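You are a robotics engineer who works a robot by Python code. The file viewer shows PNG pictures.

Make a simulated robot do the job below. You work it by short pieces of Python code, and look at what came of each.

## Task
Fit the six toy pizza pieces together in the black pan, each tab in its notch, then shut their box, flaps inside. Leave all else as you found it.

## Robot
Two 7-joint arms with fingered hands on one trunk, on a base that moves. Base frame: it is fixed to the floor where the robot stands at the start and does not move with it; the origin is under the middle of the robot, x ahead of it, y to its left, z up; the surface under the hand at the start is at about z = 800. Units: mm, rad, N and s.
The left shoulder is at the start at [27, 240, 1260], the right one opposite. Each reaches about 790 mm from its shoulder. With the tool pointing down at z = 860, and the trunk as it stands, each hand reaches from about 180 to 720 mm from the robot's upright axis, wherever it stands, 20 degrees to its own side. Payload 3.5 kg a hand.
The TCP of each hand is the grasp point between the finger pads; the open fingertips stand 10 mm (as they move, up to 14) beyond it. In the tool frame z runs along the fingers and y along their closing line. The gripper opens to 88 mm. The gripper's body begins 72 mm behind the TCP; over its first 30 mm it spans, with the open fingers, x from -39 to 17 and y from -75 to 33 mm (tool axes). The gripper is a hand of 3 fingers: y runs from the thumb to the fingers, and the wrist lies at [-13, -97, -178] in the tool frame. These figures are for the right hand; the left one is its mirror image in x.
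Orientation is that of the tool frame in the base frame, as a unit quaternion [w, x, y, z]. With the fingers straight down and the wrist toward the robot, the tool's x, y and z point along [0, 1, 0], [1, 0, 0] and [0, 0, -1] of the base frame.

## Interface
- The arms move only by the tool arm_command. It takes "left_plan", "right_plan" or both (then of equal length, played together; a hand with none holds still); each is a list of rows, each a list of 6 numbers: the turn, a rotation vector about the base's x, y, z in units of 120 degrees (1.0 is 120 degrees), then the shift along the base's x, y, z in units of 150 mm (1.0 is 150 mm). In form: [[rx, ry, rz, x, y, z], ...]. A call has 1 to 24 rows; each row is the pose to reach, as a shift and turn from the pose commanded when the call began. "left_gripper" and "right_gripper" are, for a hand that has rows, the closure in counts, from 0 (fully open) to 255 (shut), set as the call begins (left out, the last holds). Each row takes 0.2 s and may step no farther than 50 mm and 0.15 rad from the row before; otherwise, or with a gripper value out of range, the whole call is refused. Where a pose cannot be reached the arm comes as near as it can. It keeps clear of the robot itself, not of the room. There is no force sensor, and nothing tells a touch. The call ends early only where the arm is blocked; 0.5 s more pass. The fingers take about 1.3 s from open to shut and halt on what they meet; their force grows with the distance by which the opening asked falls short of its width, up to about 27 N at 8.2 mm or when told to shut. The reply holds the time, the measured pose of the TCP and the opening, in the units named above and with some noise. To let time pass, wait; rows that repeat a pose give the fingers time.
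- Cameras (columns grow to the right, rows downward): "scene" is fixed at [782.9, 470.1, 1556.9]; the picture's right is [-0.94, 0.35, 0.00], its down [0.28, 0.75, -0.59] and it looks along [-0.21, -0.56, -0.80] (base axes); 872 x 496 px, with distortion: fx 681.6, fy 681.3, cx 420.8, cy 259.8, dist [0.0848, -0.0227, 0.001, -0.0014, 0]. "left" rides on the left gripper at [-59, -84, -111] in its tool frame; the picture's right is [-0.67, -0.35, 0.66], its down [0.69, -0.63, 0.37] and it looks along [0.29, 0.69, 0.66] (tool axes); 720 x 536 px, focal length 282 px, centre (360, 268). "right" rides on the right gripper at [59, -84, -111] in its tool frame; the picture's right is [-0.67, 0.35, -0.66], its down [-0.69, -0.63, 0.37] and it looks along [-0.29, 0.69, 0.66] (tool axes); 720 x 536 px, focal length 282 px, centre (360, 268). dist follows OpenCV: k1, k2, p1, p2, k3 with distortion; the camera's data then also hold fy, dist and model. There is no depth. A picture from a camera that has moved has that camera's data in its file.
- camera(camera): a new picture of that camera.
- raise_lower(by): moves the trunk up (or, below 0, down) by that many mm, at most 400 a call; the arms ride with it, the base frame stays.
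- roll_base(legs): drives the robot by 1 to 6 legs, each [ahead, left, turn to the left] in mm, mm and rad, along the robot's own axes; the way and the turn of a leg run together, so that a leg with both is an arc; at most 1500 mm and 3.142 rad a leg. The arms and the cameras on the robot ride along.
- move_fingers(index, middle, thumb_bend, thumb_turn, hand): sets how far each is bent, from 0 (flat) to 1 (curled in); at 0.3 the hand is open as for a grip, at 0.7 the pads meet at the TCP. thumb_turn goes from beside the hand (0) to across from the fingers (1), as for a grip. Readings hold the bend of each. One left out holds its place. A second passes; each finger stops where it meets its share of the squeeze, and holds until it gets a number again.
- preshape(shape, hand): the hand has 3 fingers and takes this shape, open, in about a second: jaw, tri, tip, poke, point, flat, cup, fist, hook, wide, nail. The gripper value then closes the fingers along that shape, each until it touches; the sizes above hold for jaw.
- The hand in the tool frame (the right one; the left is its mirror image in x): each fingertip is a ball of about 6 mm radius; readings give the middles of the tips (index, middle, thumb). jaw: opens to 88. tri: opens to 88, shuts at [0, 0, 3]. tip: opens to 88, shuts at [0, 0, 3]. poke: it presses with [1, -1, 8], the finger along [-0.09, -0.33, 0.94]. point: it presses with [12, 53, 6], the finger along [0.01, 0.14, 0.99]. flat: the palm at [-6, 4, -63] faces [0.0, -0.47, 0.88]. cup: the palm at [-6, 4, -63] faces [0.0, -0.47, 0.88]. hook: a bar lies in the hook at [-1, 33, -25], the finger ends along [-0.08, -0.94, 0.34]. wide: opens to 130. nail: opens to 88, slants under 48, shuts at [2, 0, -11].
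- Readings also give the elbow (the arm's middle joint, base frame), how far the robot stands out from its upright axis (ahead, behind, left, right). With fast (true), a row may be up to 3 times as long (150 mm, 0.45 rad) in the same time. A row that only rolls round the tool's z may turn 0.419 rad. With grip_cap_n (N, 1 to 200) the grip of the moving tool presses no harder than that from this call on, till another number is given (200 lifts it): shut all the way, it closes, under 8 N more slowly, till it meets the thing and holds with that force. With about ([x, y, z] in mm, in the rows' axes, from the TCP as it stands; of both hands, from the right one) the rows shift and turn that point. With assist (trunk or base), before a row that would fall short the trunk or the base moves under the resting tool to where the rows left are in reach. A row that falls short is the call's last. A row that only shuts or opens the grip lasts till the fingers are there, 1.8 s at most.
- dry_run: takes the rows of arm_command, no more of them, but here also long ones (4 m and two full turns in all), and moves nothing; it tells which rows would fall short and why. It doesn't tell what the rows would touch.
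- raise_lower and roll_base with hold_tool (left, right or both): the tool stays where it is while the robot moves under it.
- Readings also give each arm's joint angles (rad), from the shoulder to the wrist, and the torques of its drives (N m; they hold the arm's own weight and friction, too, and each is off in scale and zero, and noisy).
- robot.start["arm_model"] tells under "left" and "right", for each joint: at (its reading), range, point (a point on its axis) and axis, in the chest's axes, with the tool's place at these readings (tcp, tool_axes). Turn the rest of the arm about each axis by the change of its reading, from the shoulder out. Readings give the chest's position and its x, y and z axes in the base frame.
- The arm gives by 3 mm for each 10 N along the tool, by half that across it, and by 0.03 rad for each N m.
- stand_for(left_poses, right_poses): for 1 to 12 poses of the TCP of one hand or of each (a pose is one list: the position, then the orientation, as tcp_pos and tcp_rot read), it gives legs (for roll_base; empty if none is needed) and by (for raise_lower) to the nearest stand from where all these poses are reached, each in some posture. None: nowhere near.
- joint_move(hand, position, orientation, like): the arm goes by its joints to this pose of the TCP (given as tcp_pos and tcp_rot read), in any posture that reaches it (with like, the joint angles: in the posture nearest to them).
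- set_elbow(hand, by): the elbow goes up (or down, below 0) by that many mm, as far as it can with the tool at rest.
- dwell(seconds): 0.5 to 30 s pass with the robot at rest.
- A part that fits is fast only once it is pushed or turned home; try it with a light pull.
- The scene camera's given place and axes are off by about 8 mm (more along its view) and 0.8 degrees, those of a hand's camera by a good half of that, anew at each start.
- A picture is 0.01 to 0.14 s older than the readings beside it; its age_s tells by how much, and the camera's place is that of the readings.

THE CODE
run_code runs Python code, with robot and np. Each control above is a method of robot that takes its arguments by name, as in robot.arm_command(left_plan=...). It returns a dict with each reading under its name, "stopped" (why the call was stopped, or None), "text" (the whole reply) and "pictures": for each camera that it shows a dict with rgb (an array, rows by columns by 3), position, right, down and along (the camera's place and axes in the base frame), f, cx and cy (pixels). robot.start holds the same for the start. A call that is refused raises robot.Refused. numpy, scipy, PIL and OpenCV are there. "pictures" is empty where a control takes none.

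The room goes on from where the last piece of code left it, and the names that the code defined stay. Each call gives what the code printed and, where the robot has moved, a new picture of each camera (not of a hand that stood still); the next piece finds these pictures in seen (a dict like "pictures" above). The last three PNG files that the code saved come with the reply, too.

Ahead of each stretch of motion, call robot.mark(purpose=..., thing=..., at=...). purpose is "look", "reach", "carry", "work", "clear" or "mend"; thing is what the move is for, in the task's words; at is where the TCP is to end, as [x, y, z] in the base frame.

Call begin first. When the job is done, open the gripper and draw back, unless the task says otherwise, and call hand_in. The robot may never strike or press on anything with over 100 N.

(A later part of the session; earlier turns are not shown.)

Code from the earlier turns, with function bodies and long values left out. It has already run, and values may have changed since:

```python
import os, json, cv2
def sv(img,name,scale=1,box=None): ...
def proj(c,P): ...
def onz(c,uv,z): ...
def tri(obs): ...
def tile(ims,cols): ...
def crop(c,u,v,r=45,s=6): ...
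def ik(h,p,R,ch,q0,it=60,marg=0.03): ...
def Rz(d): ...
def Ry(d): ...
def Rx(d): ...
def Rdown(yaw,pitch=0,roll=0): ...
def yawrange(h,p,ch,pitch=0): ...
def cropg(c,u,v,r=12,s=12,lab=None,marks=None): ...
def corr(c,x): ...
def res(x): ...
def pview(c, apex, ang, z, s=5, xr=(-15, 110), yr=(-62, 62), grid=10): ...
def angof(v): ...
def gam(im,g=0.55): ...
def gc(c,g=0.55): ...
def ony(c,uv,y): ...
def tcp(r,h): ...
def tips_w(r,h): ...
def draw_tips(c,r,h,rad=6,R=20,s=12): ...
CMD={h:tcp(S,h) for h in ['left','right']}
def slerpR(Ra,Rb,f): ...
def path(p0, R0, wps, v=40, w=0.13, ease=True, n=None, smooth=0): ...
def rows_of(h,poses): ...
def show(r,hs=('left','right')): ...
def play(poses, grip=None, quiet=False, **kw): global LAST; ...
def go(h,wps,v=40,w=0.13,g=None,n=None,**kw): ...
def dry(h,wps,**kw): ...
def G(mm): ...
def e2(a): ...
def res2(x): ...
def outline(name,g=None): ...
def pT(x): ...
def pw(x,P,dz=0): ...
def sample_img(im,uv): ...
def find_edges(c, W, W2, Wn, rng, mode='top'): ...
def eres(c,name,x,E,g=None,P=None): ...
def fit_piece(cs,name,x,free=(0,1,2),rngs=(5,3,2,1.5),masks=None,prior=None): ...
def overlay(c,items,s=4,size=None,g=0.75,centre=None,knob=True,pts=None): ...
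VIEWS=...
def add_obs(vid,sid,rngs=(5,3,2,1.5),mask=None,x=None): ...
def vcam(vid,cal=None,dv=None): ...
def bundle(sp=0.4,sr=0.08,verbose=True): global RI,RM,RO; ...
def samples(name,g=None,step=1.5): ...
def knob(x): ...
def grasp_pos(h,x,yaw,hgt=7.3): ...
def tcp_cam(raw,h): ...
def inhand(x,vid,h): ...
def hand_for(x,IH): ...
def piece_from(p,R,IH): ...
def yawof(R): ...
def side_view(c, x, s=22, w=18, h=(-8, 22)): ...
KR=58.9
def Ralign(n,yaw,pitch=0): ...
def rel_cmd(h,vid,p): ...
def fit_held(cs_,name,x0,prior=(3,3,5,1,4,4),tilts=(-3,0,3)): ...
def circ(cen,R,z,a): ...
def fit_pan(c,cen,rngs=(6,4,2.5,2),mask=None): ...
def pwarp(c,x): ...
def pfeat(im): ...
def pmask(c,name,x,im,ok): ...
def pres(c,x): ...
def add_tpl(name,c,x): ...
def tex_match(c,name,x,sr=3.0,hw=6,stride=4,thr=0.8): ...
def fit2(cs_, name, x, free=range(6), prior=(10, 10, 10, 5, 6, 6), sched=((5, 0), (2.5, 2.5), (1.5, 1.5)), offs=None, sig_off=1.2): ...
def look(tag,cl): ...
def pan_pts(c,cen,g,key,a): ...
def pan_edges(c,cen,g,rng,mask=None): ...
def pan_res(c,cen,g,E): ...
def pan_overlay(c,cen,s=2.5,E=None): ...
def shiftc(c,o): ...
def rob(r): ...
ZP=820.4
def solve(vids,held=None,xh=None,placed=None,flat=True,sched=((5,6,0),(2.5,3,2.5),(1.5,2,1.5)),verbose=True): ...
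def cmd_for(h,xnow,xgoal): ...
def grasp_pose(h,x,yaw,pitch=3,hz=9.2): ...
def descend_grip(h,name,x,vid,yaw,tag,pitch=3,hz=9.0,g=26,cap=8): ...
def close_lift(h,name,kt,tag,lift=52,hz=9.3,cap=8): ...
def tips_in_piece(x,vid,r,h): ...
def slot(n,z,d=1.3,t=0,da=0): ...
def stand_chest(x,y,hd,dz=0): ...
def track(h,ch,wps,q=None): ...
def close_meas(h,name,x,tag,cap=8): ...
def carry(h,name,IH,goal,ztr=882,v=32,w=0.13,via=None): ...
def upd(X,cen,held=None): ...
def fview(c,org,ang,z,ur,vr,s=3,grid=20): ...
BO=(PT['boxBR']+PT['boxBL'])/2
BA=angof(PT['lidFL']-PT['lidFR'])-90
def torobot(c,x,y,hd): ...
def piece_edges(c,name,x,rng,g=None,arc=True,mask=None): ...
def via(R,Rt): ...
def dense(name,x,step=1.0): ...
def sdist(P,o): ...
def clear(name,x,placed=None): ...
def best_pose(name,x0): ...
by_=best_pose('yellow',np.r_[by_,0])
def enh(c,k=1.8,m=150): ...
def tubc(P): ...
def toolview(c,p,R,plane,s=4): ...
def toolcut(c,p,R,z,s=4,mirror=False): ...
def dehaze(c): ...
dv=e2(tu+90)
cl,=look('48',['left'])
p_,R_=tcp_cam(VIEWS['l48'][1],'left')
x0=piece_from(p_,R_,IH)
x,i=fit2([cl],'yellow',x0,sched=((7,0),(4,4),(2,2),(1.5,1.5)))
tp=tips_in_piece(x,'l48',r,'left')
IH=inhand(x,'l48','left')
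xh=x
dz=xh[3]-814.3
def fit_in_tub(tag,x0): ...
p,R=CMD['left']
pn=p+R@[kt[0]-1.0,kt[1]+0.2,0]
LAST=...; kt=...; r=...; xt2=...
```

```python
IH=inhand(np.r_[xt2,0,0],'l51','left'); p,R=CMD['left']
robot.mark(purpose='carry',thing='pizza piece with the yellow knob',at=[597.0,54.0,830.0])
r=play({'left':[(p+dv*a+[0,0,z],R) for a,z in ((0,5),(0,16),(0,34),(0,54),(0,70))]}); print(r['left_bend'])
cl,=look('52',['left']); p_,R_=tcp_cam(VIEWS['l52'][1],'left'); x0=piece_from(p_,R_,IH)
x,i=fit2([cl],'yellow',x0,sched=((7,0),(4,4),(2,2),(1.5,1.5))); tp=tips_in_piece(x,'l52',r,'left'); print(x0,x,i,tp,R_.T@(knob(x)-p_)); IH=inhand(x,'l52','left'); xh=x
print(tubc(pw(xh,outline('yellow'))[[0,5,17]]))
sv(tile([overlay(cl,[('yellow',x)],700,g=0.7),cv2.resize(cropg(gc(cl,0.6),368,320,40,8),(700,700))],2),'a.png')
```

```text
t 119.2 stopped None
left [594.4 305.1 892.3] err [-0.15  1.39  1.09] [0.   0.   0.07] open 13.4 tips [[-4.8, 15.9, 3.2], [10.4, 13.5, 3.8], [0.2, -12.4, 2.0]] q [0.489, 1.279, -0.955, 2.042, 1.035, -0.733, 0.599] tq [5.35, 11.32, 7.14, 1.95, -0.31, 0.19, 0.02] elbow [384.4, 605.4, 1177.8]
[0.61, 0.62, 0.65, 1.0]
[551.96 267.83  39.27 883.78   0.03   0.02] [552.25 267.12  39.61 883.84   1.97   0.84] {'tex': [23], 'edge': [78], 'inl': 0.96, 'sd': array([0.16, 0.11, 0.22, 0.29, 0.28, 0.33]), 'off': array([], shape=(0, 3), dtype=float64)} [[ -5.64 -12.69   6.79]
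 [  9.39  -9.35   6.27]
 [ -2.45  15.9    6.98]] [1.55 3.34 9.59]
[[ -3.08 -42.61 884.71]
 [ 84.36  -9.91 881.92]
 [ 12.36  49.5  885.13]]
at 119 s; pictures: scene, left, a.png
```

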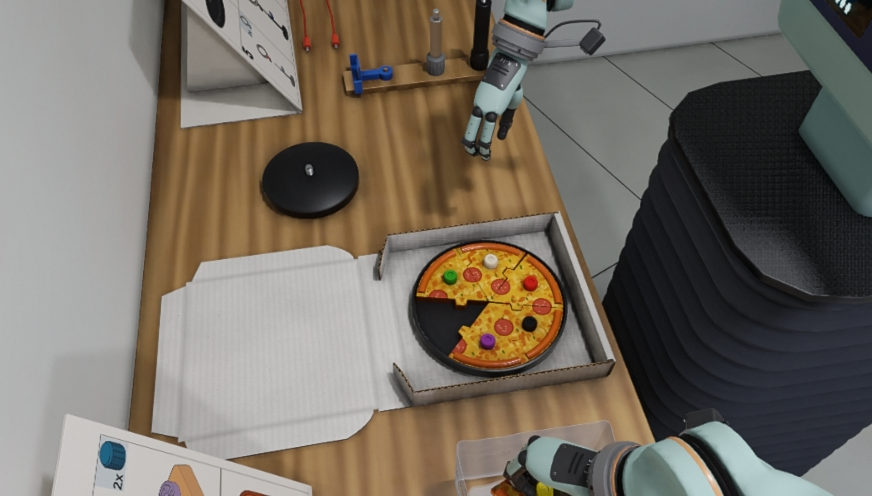

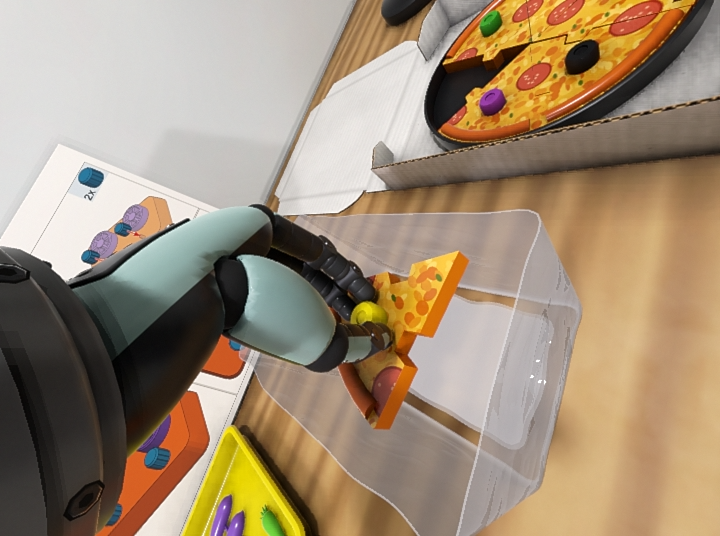

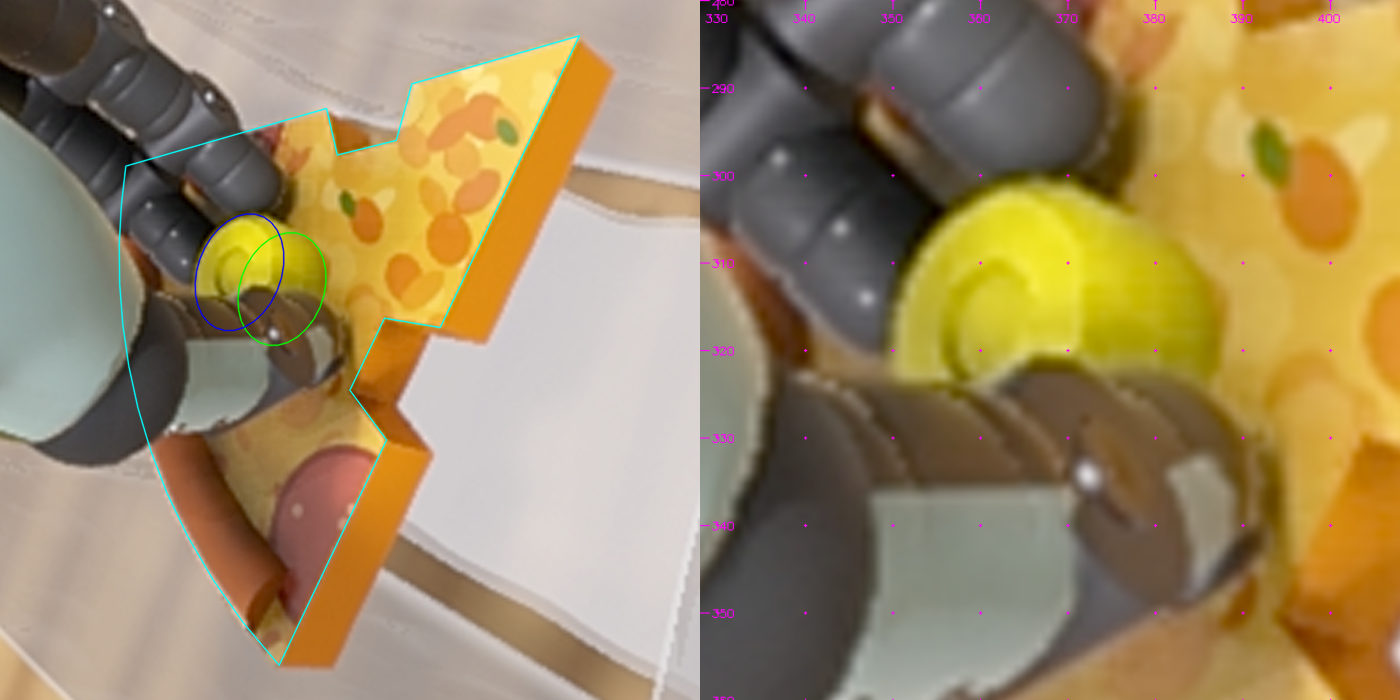

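```python
X,cen,cc,o=solve([ 's'+'42' ]); upd(X,cen); by_=best_pose('yellow',np.r_[by_,0])
pt_,Rt_=hand_for(np.r_[by_,ZP+19,0,0],IH); pt_=pt_+np.array([1.0,-1.0,-1.0]); p,R=CMD['left']; print(pt_,yawof(Rt_))
wps=[(np.r_[p[:2],938],R),(np.r_[p[:2]+[0,-25],948],slerpR(R,Rt_,0.1)),(np.array([595,180,946.]),slerpR(R,Rt_,0.6)),(np.r_[pt_[:2]+[0,40],895],slerpR(R,Rt_,0.95)),(np.r_[pt_[:2]+[0,4],866],Rt_),(pt_,Rt_)]
t=dry('left',wps+[(pt_-[0,0,20],Rt_)]); print(t)
if 'every row' in t:
    robot.mark(purpose='carry',thing='pizza piece with the yellow knob',at=[float(pt_[0]),float(pt_[1]),830.0])
    r=go('left',wps,v=30,w=0.12); print(r['left_bend'])
    look('53',['left','right','scene']); x0=piece_from(*tcp_cam(VIEWS['l53'][1],'left'),IH); print(x0)
    x0,i=fit2([vcam('l53')],'yellow',x0,sched=((7,0),(4,3),(2,2))); print(x0,i)
    X,cen,cc,o=solve(['l53','r53','s53'],'yellow',x0,sched=((5,6,0),(4,4,3),(2.5,3,2.5),(1.5,2,1.5)))
    sv(tile([overlay(c,[(n,X[n]) for n in X],600,g=0.7,centre=proj(c,np.r_[cen[0]+25,cen[1],825]),size=sz) for c,sz in zip(cc,(170,110,85))],3),'a.png')
```

```text
pan [537.29  50.18] offs {}
white [536.02  48.7  244.7  820.33   0.01   0.02] radial 1.88 tang -0.52 phi 64.70 tex [64]
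green [536.56  48.41 304.94 820.38  -0.04  -0.05] radial 1.03 tang -1.61 phi 64.94 tex [121]
purple [537.64  51.39  64.4  820.36  -0.02  -0.04] radial 1.24 tang 0.21 phi 64.40 tex [129]
black [537.58  51.13 124.11 820.33  -0.06  -0.12] radial 0.62 tang -0.78 phi 64.11 tex [85]
red [536.36  49.19 182.96 820.33  -0.09   0.08] radial 0.97 tang 0.94 phi 62.96 tex [80]
yellow [538.08  50.74 364.41] {'rim': np.float64(0.53), 'white': np.float64(2.9), 'green': np.float64(0.57), 'purple': np.float64(0.51), 'black': np.float64(0.63), 'red': np.float64(2.31)}
[595.65  57.7  847.84] -81.97638646755462
every row is in reach
left fingertips at the last pose, as now bent (base frame): [[592.0, 42.0, 827.0], [607.0, 46.0, 826.0], [593.0, 71.0, 827.0]]
t 122.8 stopped None
left [595.5  58.9 850.4] err [-0.15  1.2   2.56] [ 0.28 -0.21  0.12] open 13.3 tips [[-4.8, 15.9, 3.2], [10.4, 13.5, 3.8], [0.2, -12.4, 2.0]] q [0.864, 0.585, -1.187, 1.529, 1.342, -0.82, -0.019] tq [8.05, 5.24, 7.08, 2.79, 0.07, 0.22, -0.01] elbow [480.6, 421.2, 1097.3]
[0.61, 0.62, 0.64, 1.0]
[538.2   49.99   4.68 839.75   0.12  -0.13]
[538.08  50.18   4.24 839.58   0.19   0.44] {'tex': [29], 'edge': [76], 'inl': 0.94, 'sd': array([0.1 , 0.19, 0.19, 0.26, 0.25, 0.28]), 'off': array([], shape=(0, 3), dtype=float64)}
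pan [537.01  50.14] offs {'l53': array([-1.12,  0.58, -0.22,  0.04, -0.02,  0.19]), 'r53': array([ 0.02, -0.51, -0.78,  0.01, -0.09, -0.28])}
white [536.06  48.49 244.66 819.93  -0.02   0.02] radial 1.90 tang -0.15 phi 64.66 tex [78, 76, 3]
green [536.57  48.05 304.91 820.06   0.05   0.07] radial 1.46 tang -1.56 phi 64.91 tex [79, 117, 0]
purple [537.61  51.19  64.44 820.04  -0.13   0.05] radial 1.20 tang -0.08 phi 64.44 tex [119, 94, 63]
black [537.29  50.98 124.18 820.1    0.1   -0.  ] radial 0.54 tang -0.70 phi 64.18 tex [68, 69, 0]
red [535.97  49.23 183.2  820.     0.02  -0.07] radial 1.10 tang 0.85 phi 63.20 tex [77, 75, 0]
yellow [537.16  51.14   4.28 839.41   0.26   0.79] radial 0.22 tang 0.99 phi 64.28 tex [28, 4, 6]
at 123 s; pictures: scene, left, a.png
```

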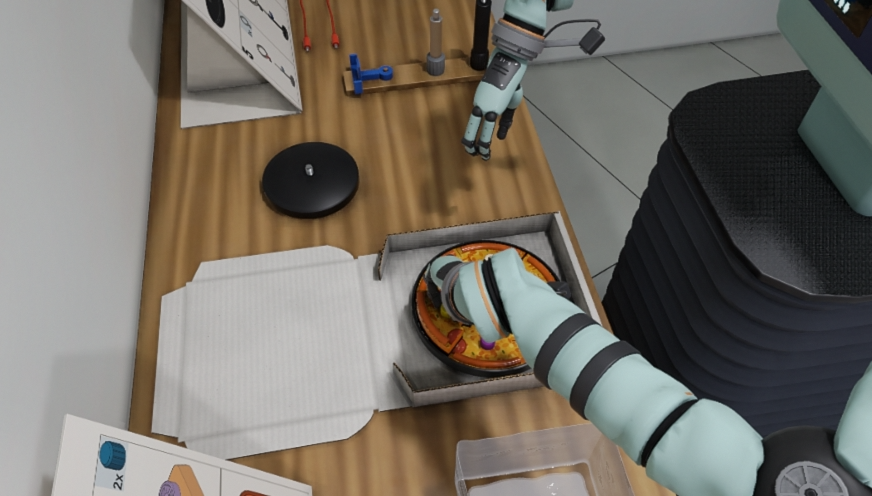

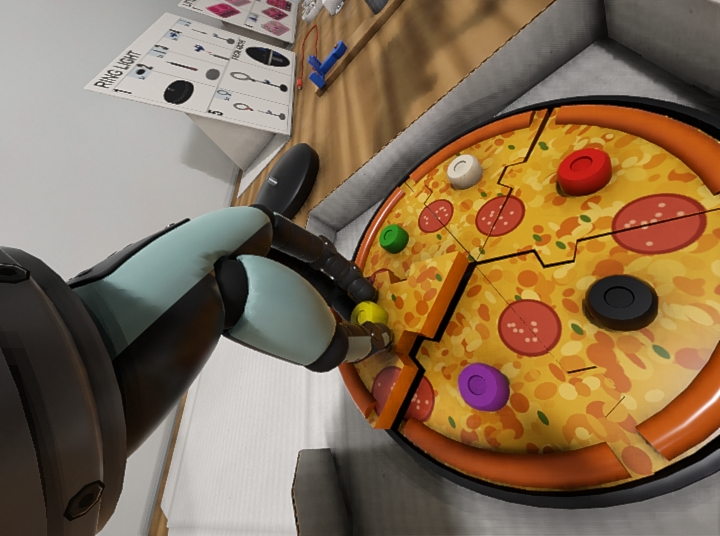

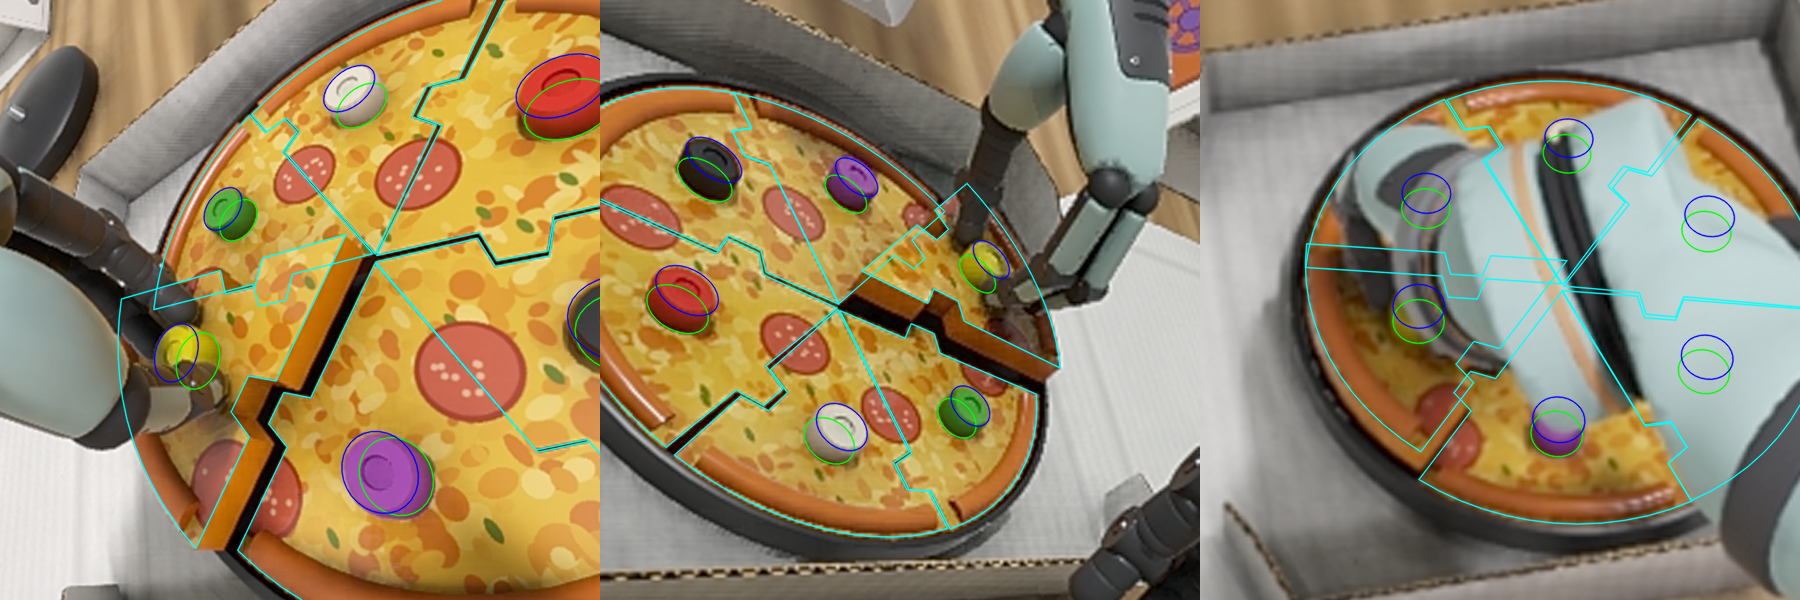

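```python
upd(X,cen,'yellow'); by_=best_pose('yellow',np.r_[by_,0]); ZP=820.1
ps=[cmd_for('left',X['yellow'],np.r_[by_,ZP+z,0,0]) for z in (16,14)]
r=play({'left':ps})
look('54',['left','right','scene'])
X,cen,cc,o=solve(['l54','r54','s54'],'yellow',np.r_[by_,ZP+14,0,0]); upd(X,cen,'yellow'); print(clear('yellow',X['yellow'])); by_=best_pose('yellow',np.r_[by_,0])
```

```text
yellow [537.9   50.57 363.56] {'rim': np.float64(0.53), 'white': np.float64(2.77), 'green': np.float64(0.63), 'purple': np.float64(0.52), 'black': np.float64(0.73), 'red': np.float64(2.35)}
t 123.3 stopped None
left [595.8  57.  845.5] err [-0.54  0.59  2.98] [ 0.4   0.22 -0.07] open 13.3 tips [[-4.8, 15.9, 3.2], [10.4, 13.5, 3.8], [0.2, -12.4, 2.0]] q [0.86, 0.576, -1.19, 1.508, 1.356, -0.806, -0.068] tq [7.81, 5.58, 7.03, 2.56, -0.04, 0.27, 0.01] elbow [481.9, 419.7, 1094.9]
pan [537.    50.05] offs {'l54': array([-0.99,  1.38,  0.58,  0.06, -0.05,  0.22]), 'r54': array([-0.21, -0.56, -0.87,  0.02, -0.11, -0.28])}
white [535.99  48.36 244.65 819.83  -0.     0.02] radial 1.96 tang -0.19 phi 64.65 tex [77, 78, 4]
green [536.48  47.92 304.92 819.96   0.03   0.11] radial 1.45 tang -1.65 phi 64.92 tex [91, 116, 0]
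purple [537.58  51.1   64.45 819.93  -0.12   0.09] radial 1.19 tang -0.07 phi 64.45 tex [121, 109, 53]
black [537.23  50.89 124.17 819.97   0.14   0.02] radial 0.56 tang -0.66 phi 64.17 tex [66, 66, 0]
red [535.9   49.14 183.19 819.88   0.02  -0.04] radial 1.15 tang 0.85 phi 63.19 tex [75, 76, 7]
yellow [538.64  51.69 363.17 835.31   0.26   0.45] radial 1.72 tang 1.54 phi 63.17 tex [28, 5, 6]
{'rim': np.float64(-0.7558266284080162), 'white': np.float64(4.246792645585503), 'green': np.float64(0.7826272114745902), 'purple': np.float64(-0.5206328100136447), 'black': np.float64(1.4594740889841964), 'red': np.float64(3.7401601398777164)}
yellow [537.86  50.53 363.5 ] {'rim': np.float64(0.52), 'white': np.float64(2.86), 'green': np.float64(0.63), 'purple': np.float64(0.53), 'black': np.float64(0.73), 'red': np.float64(2.41)}
at 123 s; pictures: scene, left
```

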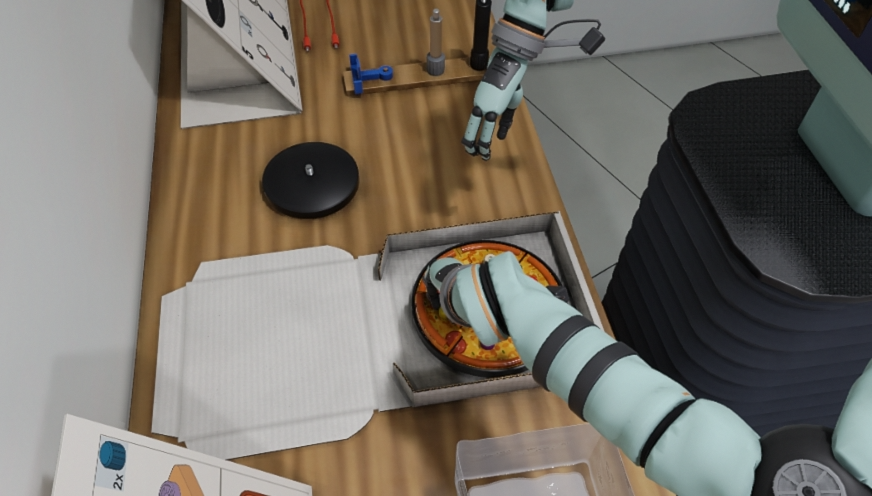

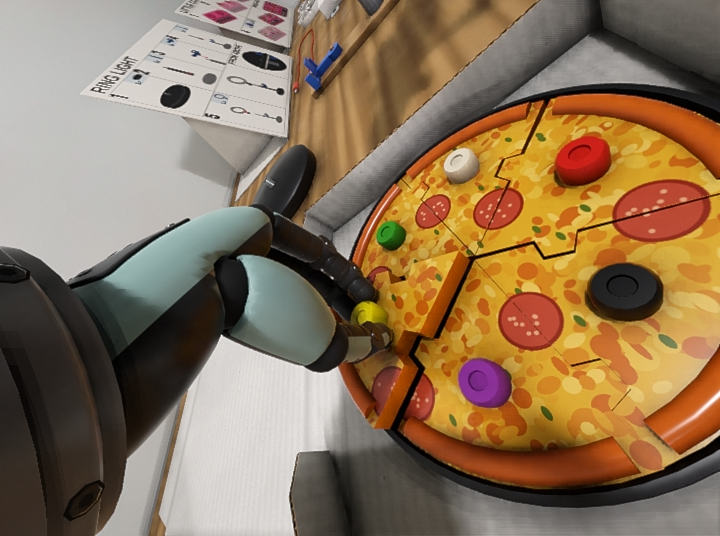

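```python
ZP=819.9
ps=[cmd_for('left',X['yellow'],np.r_[by_,ZP+z,0,0]) for z in (14.5,12.3,9)]
r=play({'left':ps})
look('55',['left','right','scene'])
X,cen,cc,o=solve(['l55','r55','s55'],'yellow',np.r_[by_,ZP+10,0,0]); upd(X,cen,'yellow'); print(clear('yellow',X['yellow'])); by_=best_pose('yellow',np.r_[by_,0])
sv(tile([gam(crop(cc[0],410,330,110,3.5),0.7),gam(crop(cc[1],300,175,64,6),0.7)],2),'a.png')
```

```text
t 124.3 stopped None
left [594.7  56.  837.2] err [-0.78  0.38  1.11] [ 0.33 -0.01 -0.04] open 12.6 tips [[-4.8, 15.9, 3.2], [10.4, 13.5, 3.8], [0.2, -12.4, 2.0]] q [0.845, 0.565, -1.192, 1.499, 1.318, -0.787, -0.065] tq [7.87, 4.5, 6.73, 2.66, -0.07, 0.29, 0.05] elbow [480.4, 413.8, 1091.3]
pan [537.03  50.09] offs {'l55': array([-1.6 ,  1.74, -1.77,  0.06, -0.02,  0.21]), 'r55': array([-0.31, -0.6 , -0.93,  0.01, -0.12, -0.3 ])}
white [536.    48.38 244.64 819.79  -0.01   0.03] radial 1.98 tang -0.20 phi 64.64 tex [78, 79, 5]
green [536.53  47.96 304.89 819.92   0.05   0.03] radial 1.46 tang -1.63 phi 64.89 tex [102, 107, 4]
purple [537.61  51.12  64.45 819.84  -0.1    0.05] radial 1.18 tang -0.08 phi 64.45 tex [116, 111, 45]
black [537.24  50.91 124.17 819.89   0.16   0.04] radial 0.56 tang -0.63 phi 64.17 tex [66, 68, 0]
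red [535.9   49.18 183.21 819.83   0.02  -0.05] radial 1.18 tang 0.85 phi 63.21 tex [73, 76, 5]
yellow [537.55  50.46 363.83 827.97   0.04  -0.22] radial 0.55 tang 0.33 phi 63.83 tex [29, 2, 6]
{'rim': np.float64(0.8687435463645556), 'white': np.float64(2.5884523840126423), 'green': np.float64(0.7157864030021349), 'purple': np.float64(0.12616012550620898), 'black': np.float64(0.5489071333543427), 'red': np.float64(2.093892212161523)}
yellow [537.88  50.53 363.51] {'rim': np.float64(0.55), 'white': np.float64(2.85), 'green': np.float64(0.64), 'purple': np.float64(0.52), 'black': np.float64(0.75), 'red': np.float64(2.4)}
at 124 s; pictures: scene, left, a.png
```

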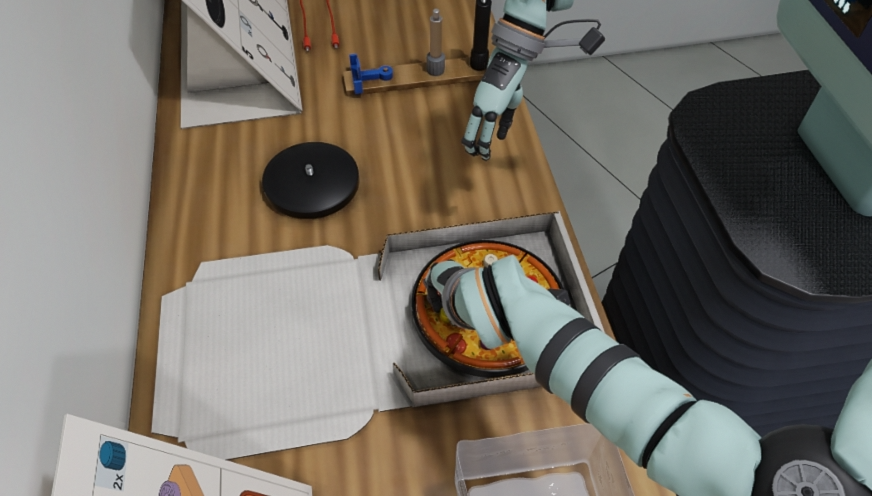

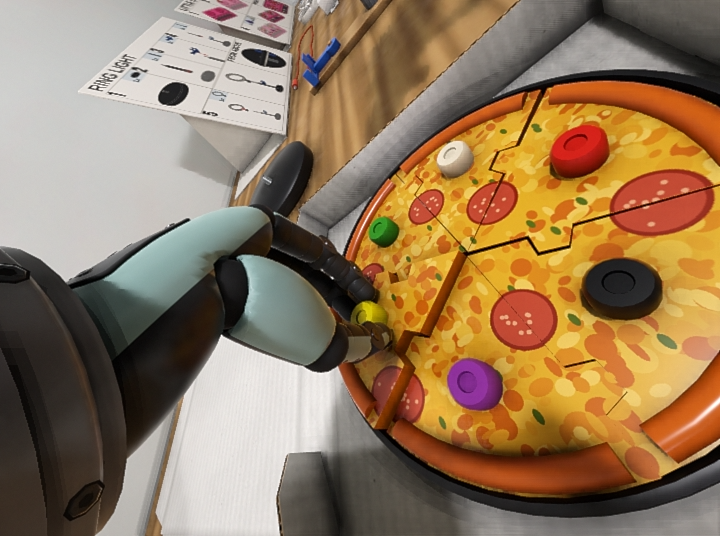

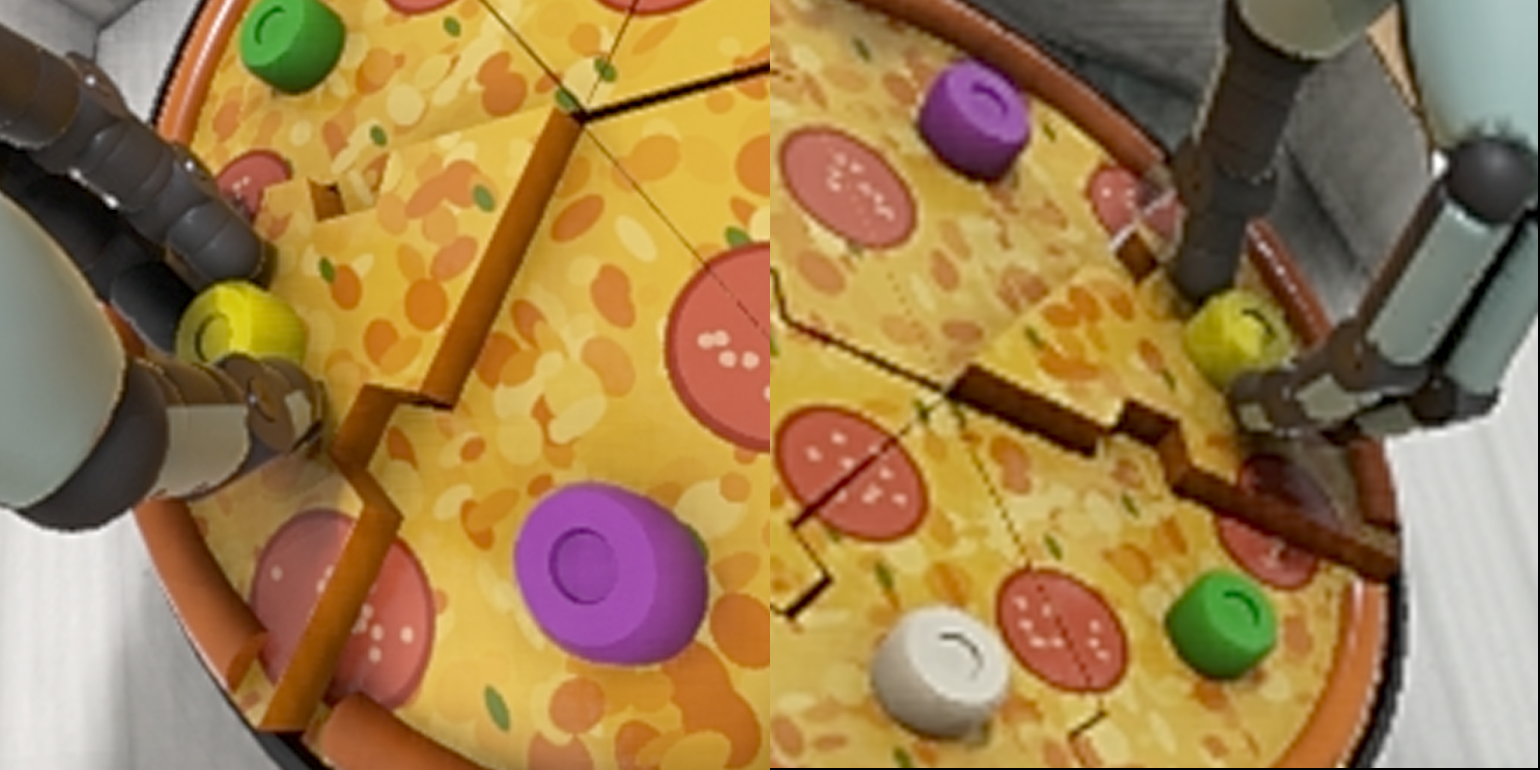

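```python
ps=[cmd_for('left',X['yellow'],np.r_[by_,ZP+z,0,0]) for z in (4,1,-0.9)]
robot.mark(purpose='work',thing='pizza piece with the yellow knob',at=list(map(float,ps[-1][0])))
r=play({'left':ps})
look('56',['left','right'])
X,cen,cc,o=solve(['l56','r56'],'yellow',np.r_[by_,ZP,0,0]); upd(X,cen)
if X['yellow'][3]<ZP+0.9:
    pn,R=CMD['left']
    robot.mark(purpose='clear',thing='pizza piece with the yellow knob',at=[float(pn[0]),float(pn[1]),880.0])
    r=robot.move_fingers(index=0.56,middle=0.57,thumb_bend=0.59,hand='left')
    r=play({'left':[(pn+[0,0,z],R) for z in (8,27,52)]})
```

```text
t 125.4 stopped None
left [595.6  57.  829.9] err [-0.26  1.63  2.78] [ 0.03  0.08 -0.2 ] open 12.6 tips [[-4.8, 15.9, 3.2], [10.4, 13.5, 3.8], [0.2, -12.4, 2.0]] q [0.838, 0.555, -1.196, 1.468, 1.34, -0.764, -0.113] tq [7.56, 3.83, 5.53, 2.1, 0.05, -0.02, 0.03] elbow [479.9, 415.4, 1088.0]
pan [537.13  50.18] offs {'l56': array([-0.41,  0.74, -0.37, -0.01, -0.02,  0.2 ]), 'r56': array([ 0.27, -0.8 , -0.78,  0.02, -0.09, -0.23])}
white [536.11  48.38 244.7  819.74  -0.02   0.03] radial 2.05 tang -0.15 phi 64.70 tex [78, 80]
green [536.73  47.95 304.87 819.8   -0.09  -0.07] radial 1.60 tang -1.60 phi 64.87 tex [106, 110]
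purple [537.69  51.19  64.47 819.8   -0.08   0.  ] radial 1.15 tang -0.07 phi 64.47 tex [119, 116]
black [537.33  50.95 124.21 819.89   0.16  -0.01] radial 0.52 tang -0.60 phi 64.21 tex [67, 65]
red [535.99  49.2  183.27 819.81   0.05  -0.06] radial 1.19 tang 0.91 phi 63.27 tex [72, 74]
yellow [537.76  50.59 363.52 819.95  -0.43  -0.29] radial 0.66 tang 0.38 phi 63.52 tex [27, 4]
t 127.8 stopped None
left [595.4  56.6 879.4] err [-0.46  1.23  0.28] [ 0.15 -0.03 -0.08] open 24.9 tips [[-4.8, 20.7, 3.2], [8.2, 19.9, 4.5], [1.4, -17.9, 3.2]] q [0.899, 0.627, -1.171, 1.613, 1.36, -0.862, 0.03] tq [8.39, 4.48, 7.41, 2.38, 0.06, 0.15, 0.03] elbow [490.3, 429.7, 1111.0]
at 128 s; pictures: scene, left
```

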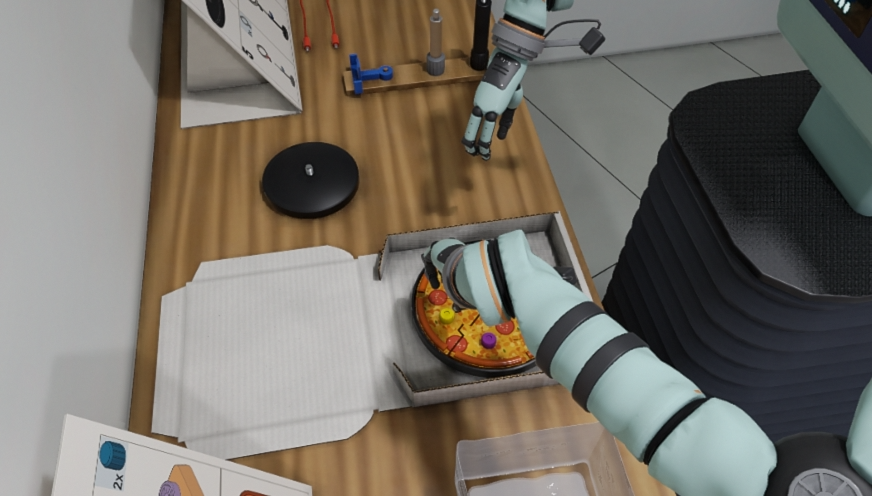

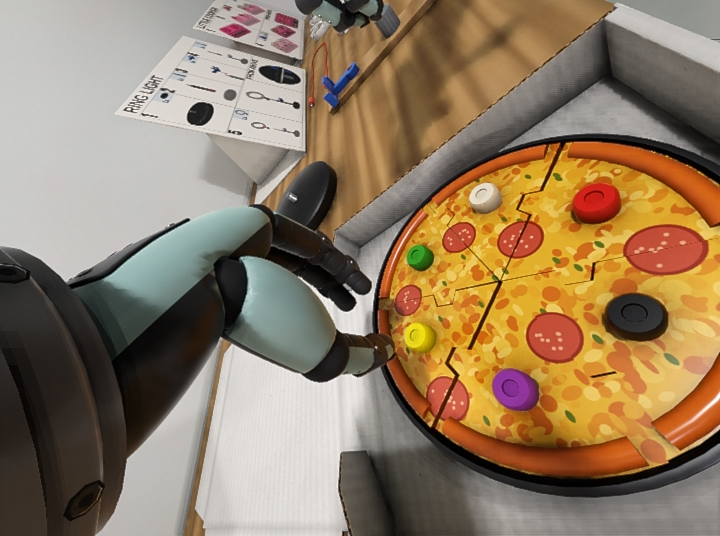

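```python
import inspect
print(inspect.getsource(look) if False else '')
cs=look('60',['left','right','scene'])
print(type(cs))
for k in ['s60','l60','r60']:
    print(k, k in VIEWS)
print([k for k in VIEWS.keys()][-10:])
```

```text
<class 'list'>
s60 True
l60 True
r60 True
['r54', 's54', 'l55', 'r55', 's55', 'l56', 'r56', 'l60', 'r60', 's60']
at 128 s; pictures: none, as the robot has not moved
```

```python
from PIL import Image
for k,n in [('s60','a.png'),('l60','b.png'),('r60','c.png')]:
    c=vcam(k)
    im=Image.fromarray(np.asarray(c['rgb']).astype(np.uint8))
    im=im.resize((im.width*2,im.height*2),Image.LANCZOS)
    im.save(n)
print(vcam('s60').keys())
```

```text
dict_keys(['position', 'right', 'down', 'along', 'f', 'cx', 'cy', 'fy', 'dist', 'model', 'age_s', 'rgb', 'spread', 'reply'])
at 128 s; pictures: a.png, b.png, c.png
```

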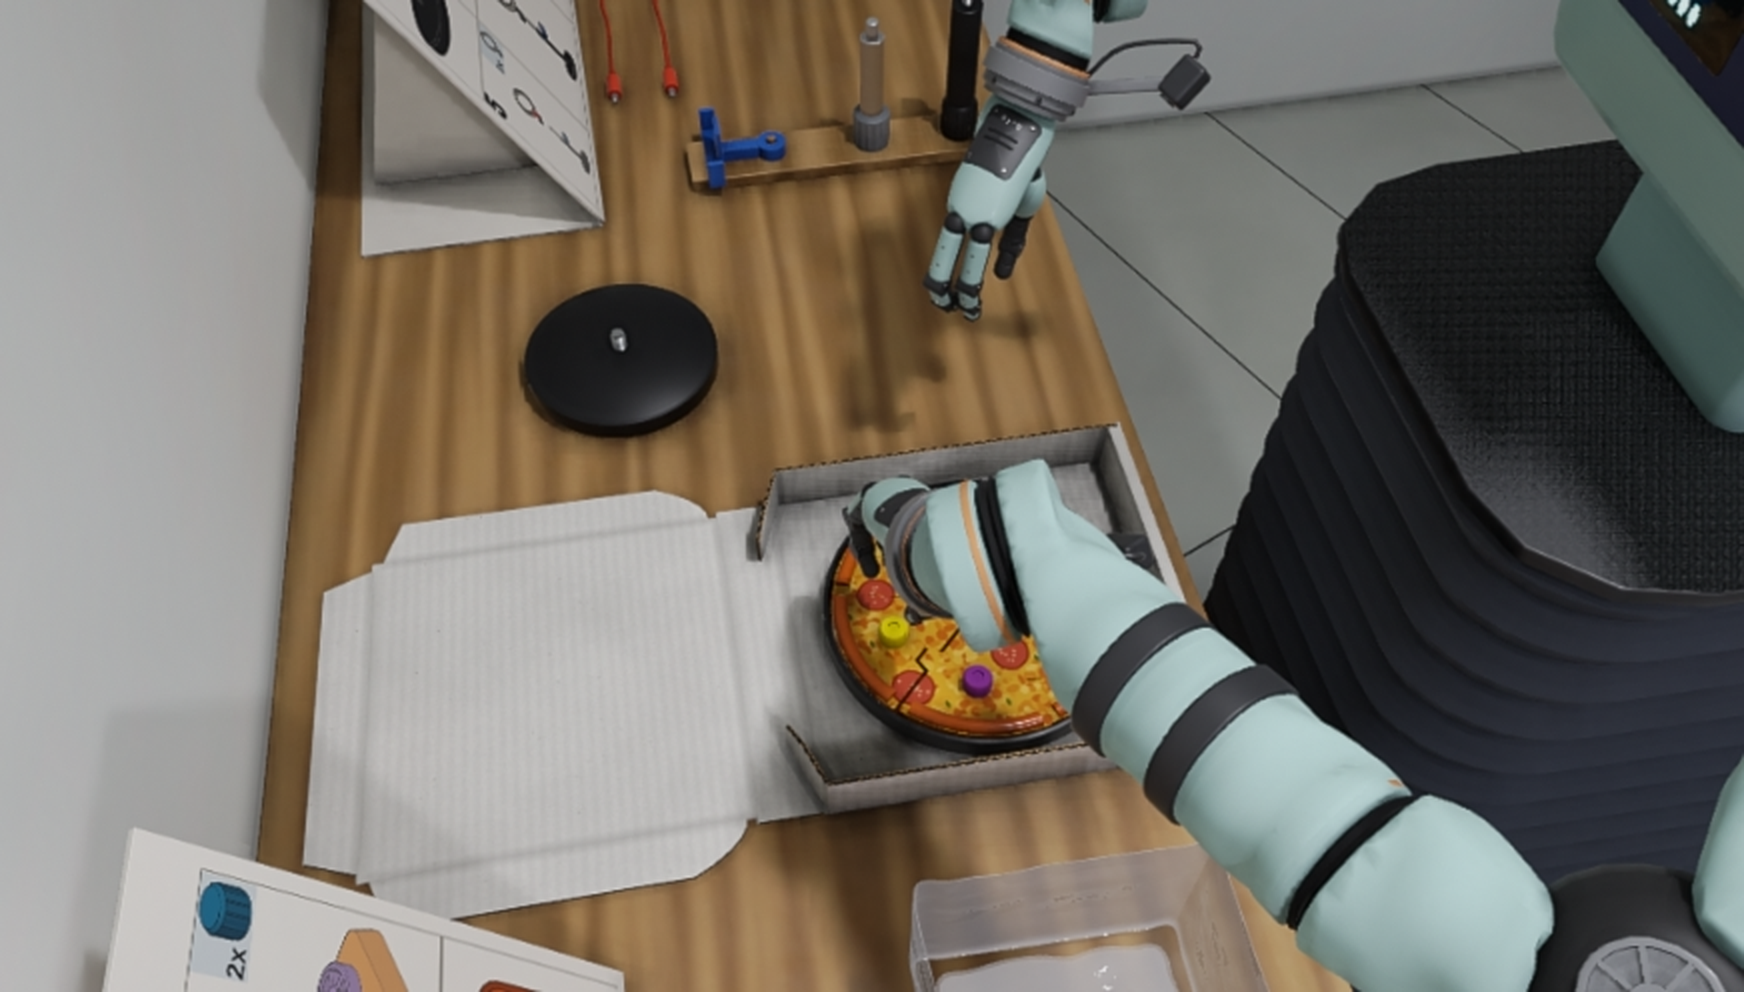

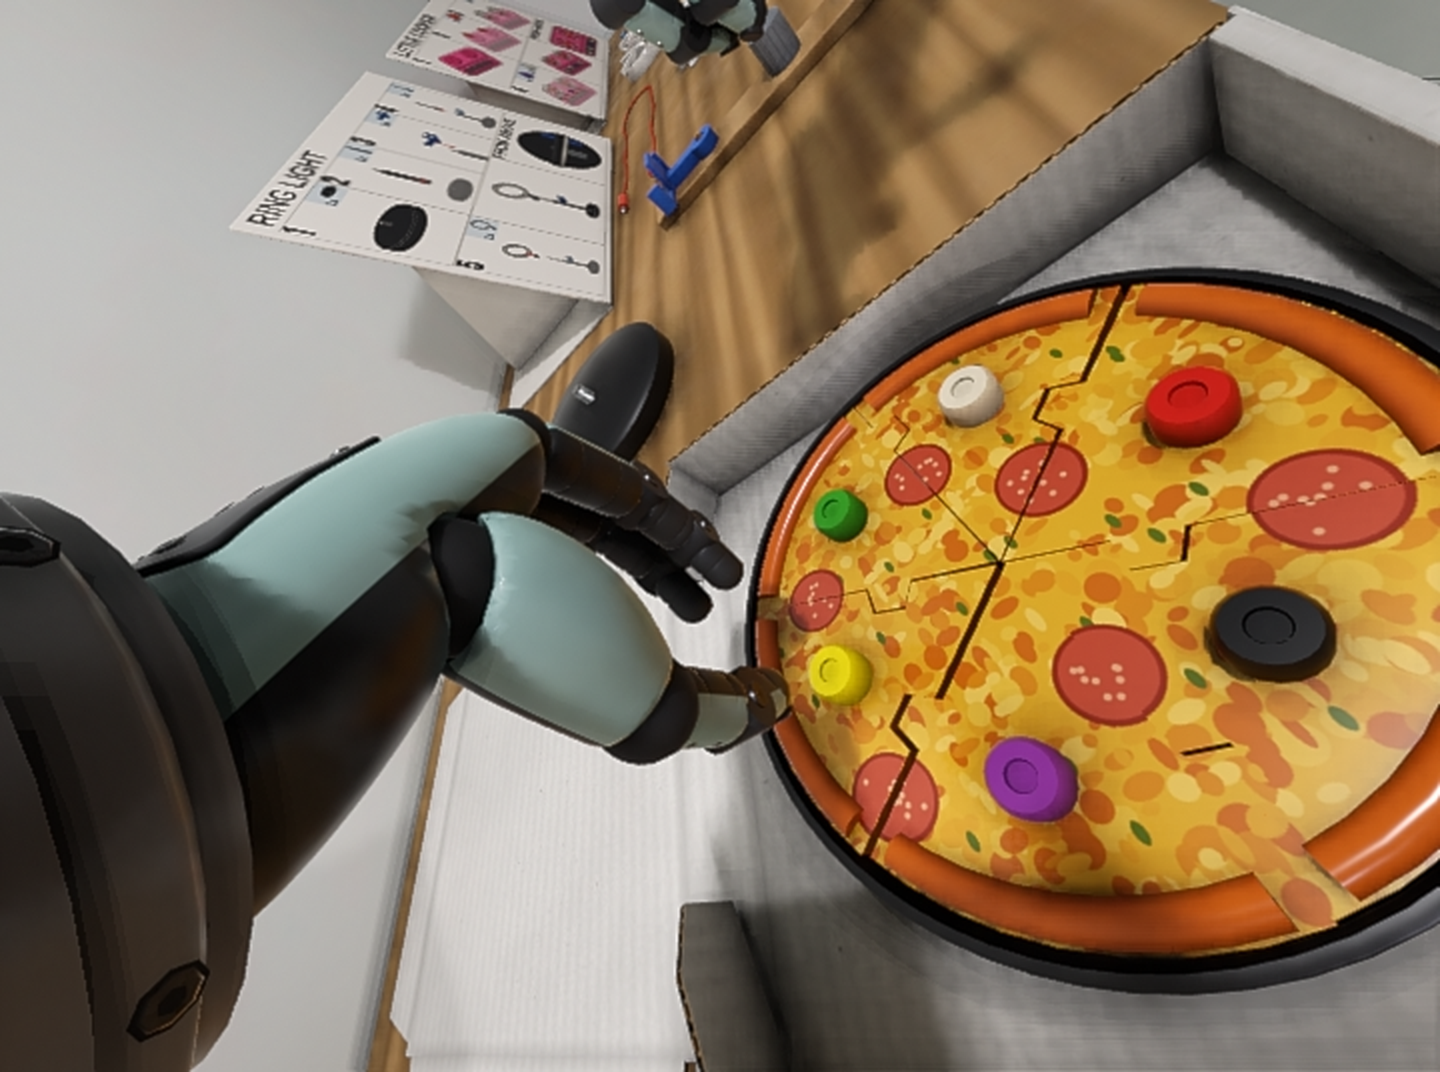

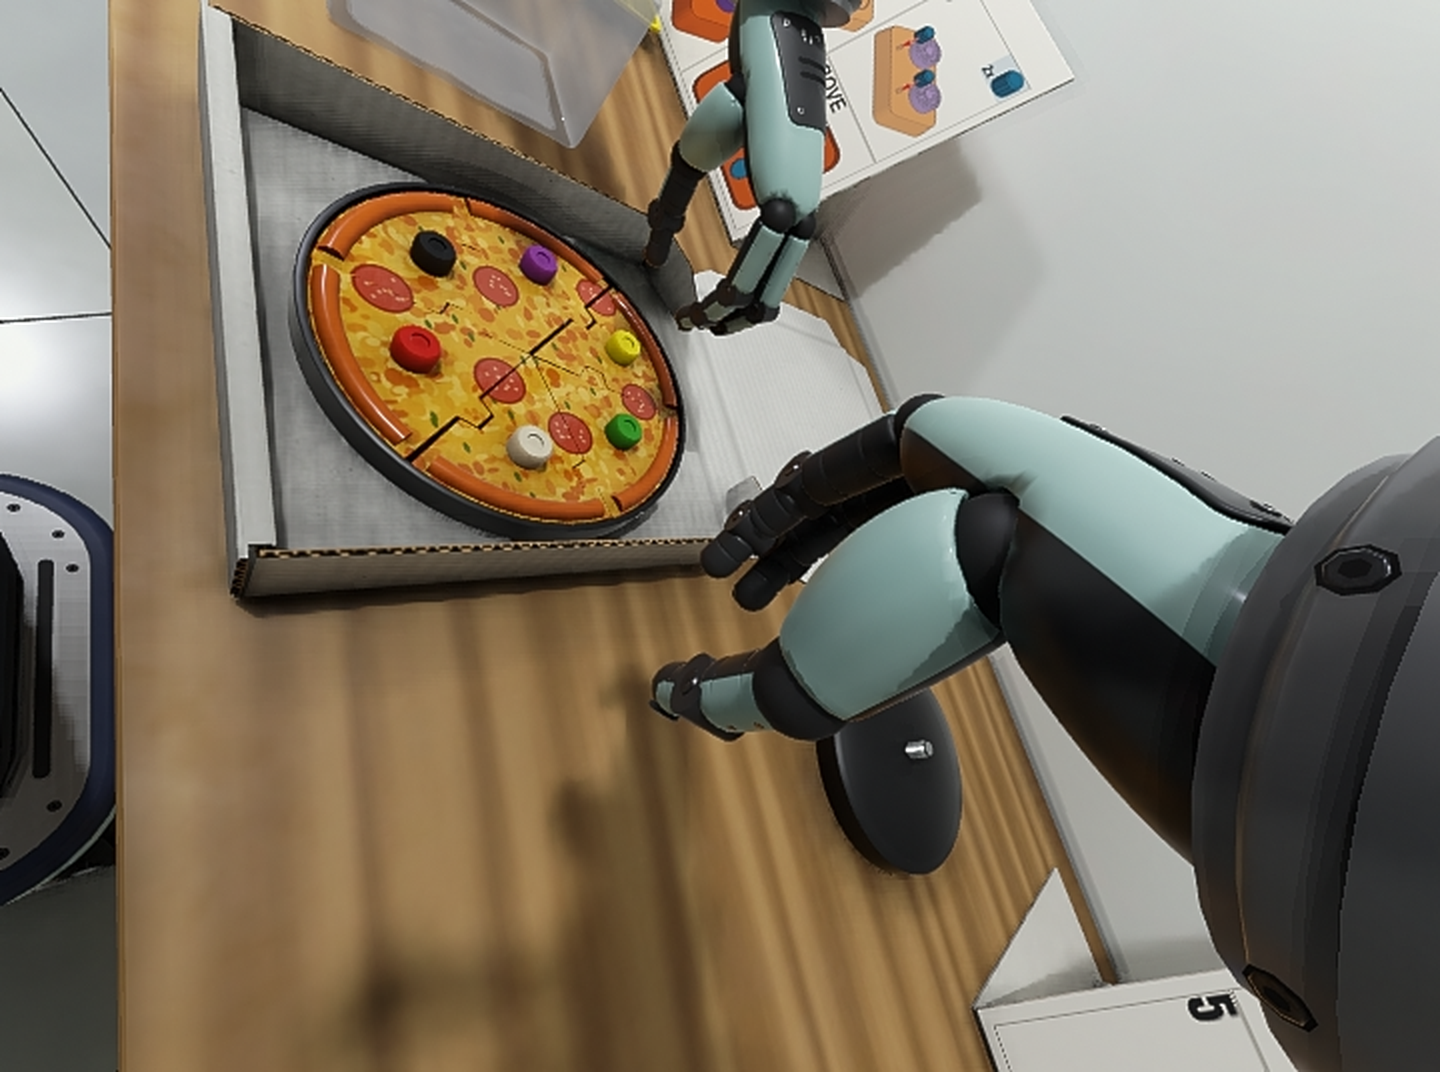

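```python
cs_,cl_,cr_=vcam('s60'),vcam('l60'),vcam('r60')
BU=np.array([np.cos(np.radians(BA)),np.sin(np.radians(BA)),0.]) if abs(BA)>1 else np.array([np.cos(BA),np.sin(BA),0.])
BV=np.array([-BU[1],BU[0],0.]); BZ=np.array([0,0,1.])
BO3=np.array([BO[0],BO[1],0.])
def B(u,v,z): return BO3+u*BU+v*BV+z*BZ
def toB(p): 
    p=np.asarray(p,float); d=p-BO3
    return np.array([d@BU,d@BV,p[2]])
print(BA,BO,BU)
t=tri([(cs_,(135/2,830/2)),(cr_,(1075/2,80/2))]); print(t)
t2=tri([(cs_,(622/2,975/2)),(cr_,(735/2,240/2))]); print(t2)
for x in (t,t2):
    P=x[0] if isinstance(x,tuple) else x
    print(toB(P).round(1))
print(toB(onz(cs_,(622/2,975/2),801)).round(1))
print(LAST.keys())
print(LAST['text'])
```

```text
-11.026451011946378 [650.88  29.6  840.76] [ 0.98 -0.19  0.  ]
(array([ 957.4 ,  164.21, 1064.03]), [array([-0.7, -0.8]), array([-0.5, -0.1])])
(array([811.36, 193.49, 807.86]), [array([-0.3, -0.2]), array([-0.2, -0.1])])
[ 275.1  190.8 1064. ]
[126.2 191.6 807.9]
[126.6 189.5 801. ]
dict_keys(['stopped', 'text', 't', 'left_tcp_pos', 'left_tcp_rot', 'left_opening', 'left_shape', 'left_bend', 'left_fingertips', 'left_joint angles', 'left_joint torques', 'left_elbow', 'right_tcp_pos', 'right_tcp_rot', 'right_opening', 'right_shape', 'right_bend', 'right_fingertips', 'right_joint angles', 'right_joint torques', 'right_elbow', "left joints allow a turn about the tool's z of", 'trunk travel left (down, up)', 'robot x, y, heading', 'stands out', 'chest position', 'chest axes', 'pictures'])
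t: 127.8
left_tcp_pos: [595.4, 56.6, 879.4]
left_tcp_rot: [0.022, 0.998, 0.063, 0.016]
left_opening: 24.9
left_shape: fingers
left_bend: [0.56, 0.56, 0.59, 1.0]
left_fingertips: [[-4.8, 20.7, 3.2], [8.2, 19.9, 4.5], [1.4, -17.9, 3.2]]
left_joint angles: [0.899, 0.627, -1.171, 1.613, 1.36, -0.862, 0.03]
left_joint torques: [8.39, 4.48, 7.41, 2.38, 0.06, 0.15, 0.03]
left_elbow: [490.3, 429.7, 1111.0]
right_tcp_pos: [471.6, -112.4, 933.3]
right_tcp_rot: [0.0, 0.494, 0.87, -0.001]
right_opening: 25.2
right_shape: jaw
right_bend: [0.56, 0.56, 0.58, 1.0]
right_fingertips: [[5.2, 20.8, 3.4], [-8.2, 20.9, 2.2], [-0.3, -20.6, 3.1]]
right_joint angles: [0.232, 0.908, -0.534, 2.279, 1.134, -1.358, 0.613]
right_joint torques: [6.45, 7.76, 2.77, 3.21, 0.0, 0.22, 0.12]
right_elbow: [170.7, -349.7, 1072.7]
left joints allow a turn about the tool's z of: [4.014, -1.92]
trunk travel left (down, up): [-334.0, 121.0]
robot x, y, heading: [157.8, 127.1, -0.19]
stands out: [474.0, 263.0, 424.0, 540.0]
chest position: [142.1, 129.5, 1259.9]
chest axes: [[0.9809, -0.1897, -0.042], [0.1899, 0.9818, 0.0006], [0.0412, -0.0085, 0.9991]]
at 128 s; pictures: none, as the robot has not moved
```

```python
def rot(axis,deg):
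    from scipy.spatial.transform import Rotation as Ro
    return Ro.from_rotvec(np.asarray(axis,float)/np.linalg.norm(axis)*np.radians(deg)).as_matrix()
SG={'left':1,'right':-1}
def Rside(h,yaw=90,fwd=0,tilt=0):
    # y turned inward by yaw; tilt>0: fingers point inward (about u); fwd>0: fingers point forward (about v)
    R=Rdown(BA-SG[h]*yaw)
    R=rot(BU,-SG[h]*tilt)@R
    R=rot(BV,-fwd)@R
    return R
R=Rside('left',90,30,0); print((np.array([BU,BV,BZ])@R).round(2))
R=Rside('left',90,0,20); print((np.array([BU,BV,BZ])@R).round(2))
base=(157.9,127.2,-0.192)
r=track('left',stand_chest(*base,0),[(B(0,100,880),Rside('left',90))])
print(r)
```

```text
[[ 0.87 -0.    0.5 ]
 [ 0.   -1.   -0.  ]
 [ 0.5   0.   -0.87]]
[[ 1.    0.    0.  ]
 [-0.   -0.94 -0.34]
 [-0.    0.34 -0.94]]
[(np.float64(0.0), array([ 0.91,  0.01, -0.21,  0.78,  1.44, -1.76, -0.87]), array([ 433.,  321., 1084.]))]
at 128 s; pictures: none, as the robot has not moved
```

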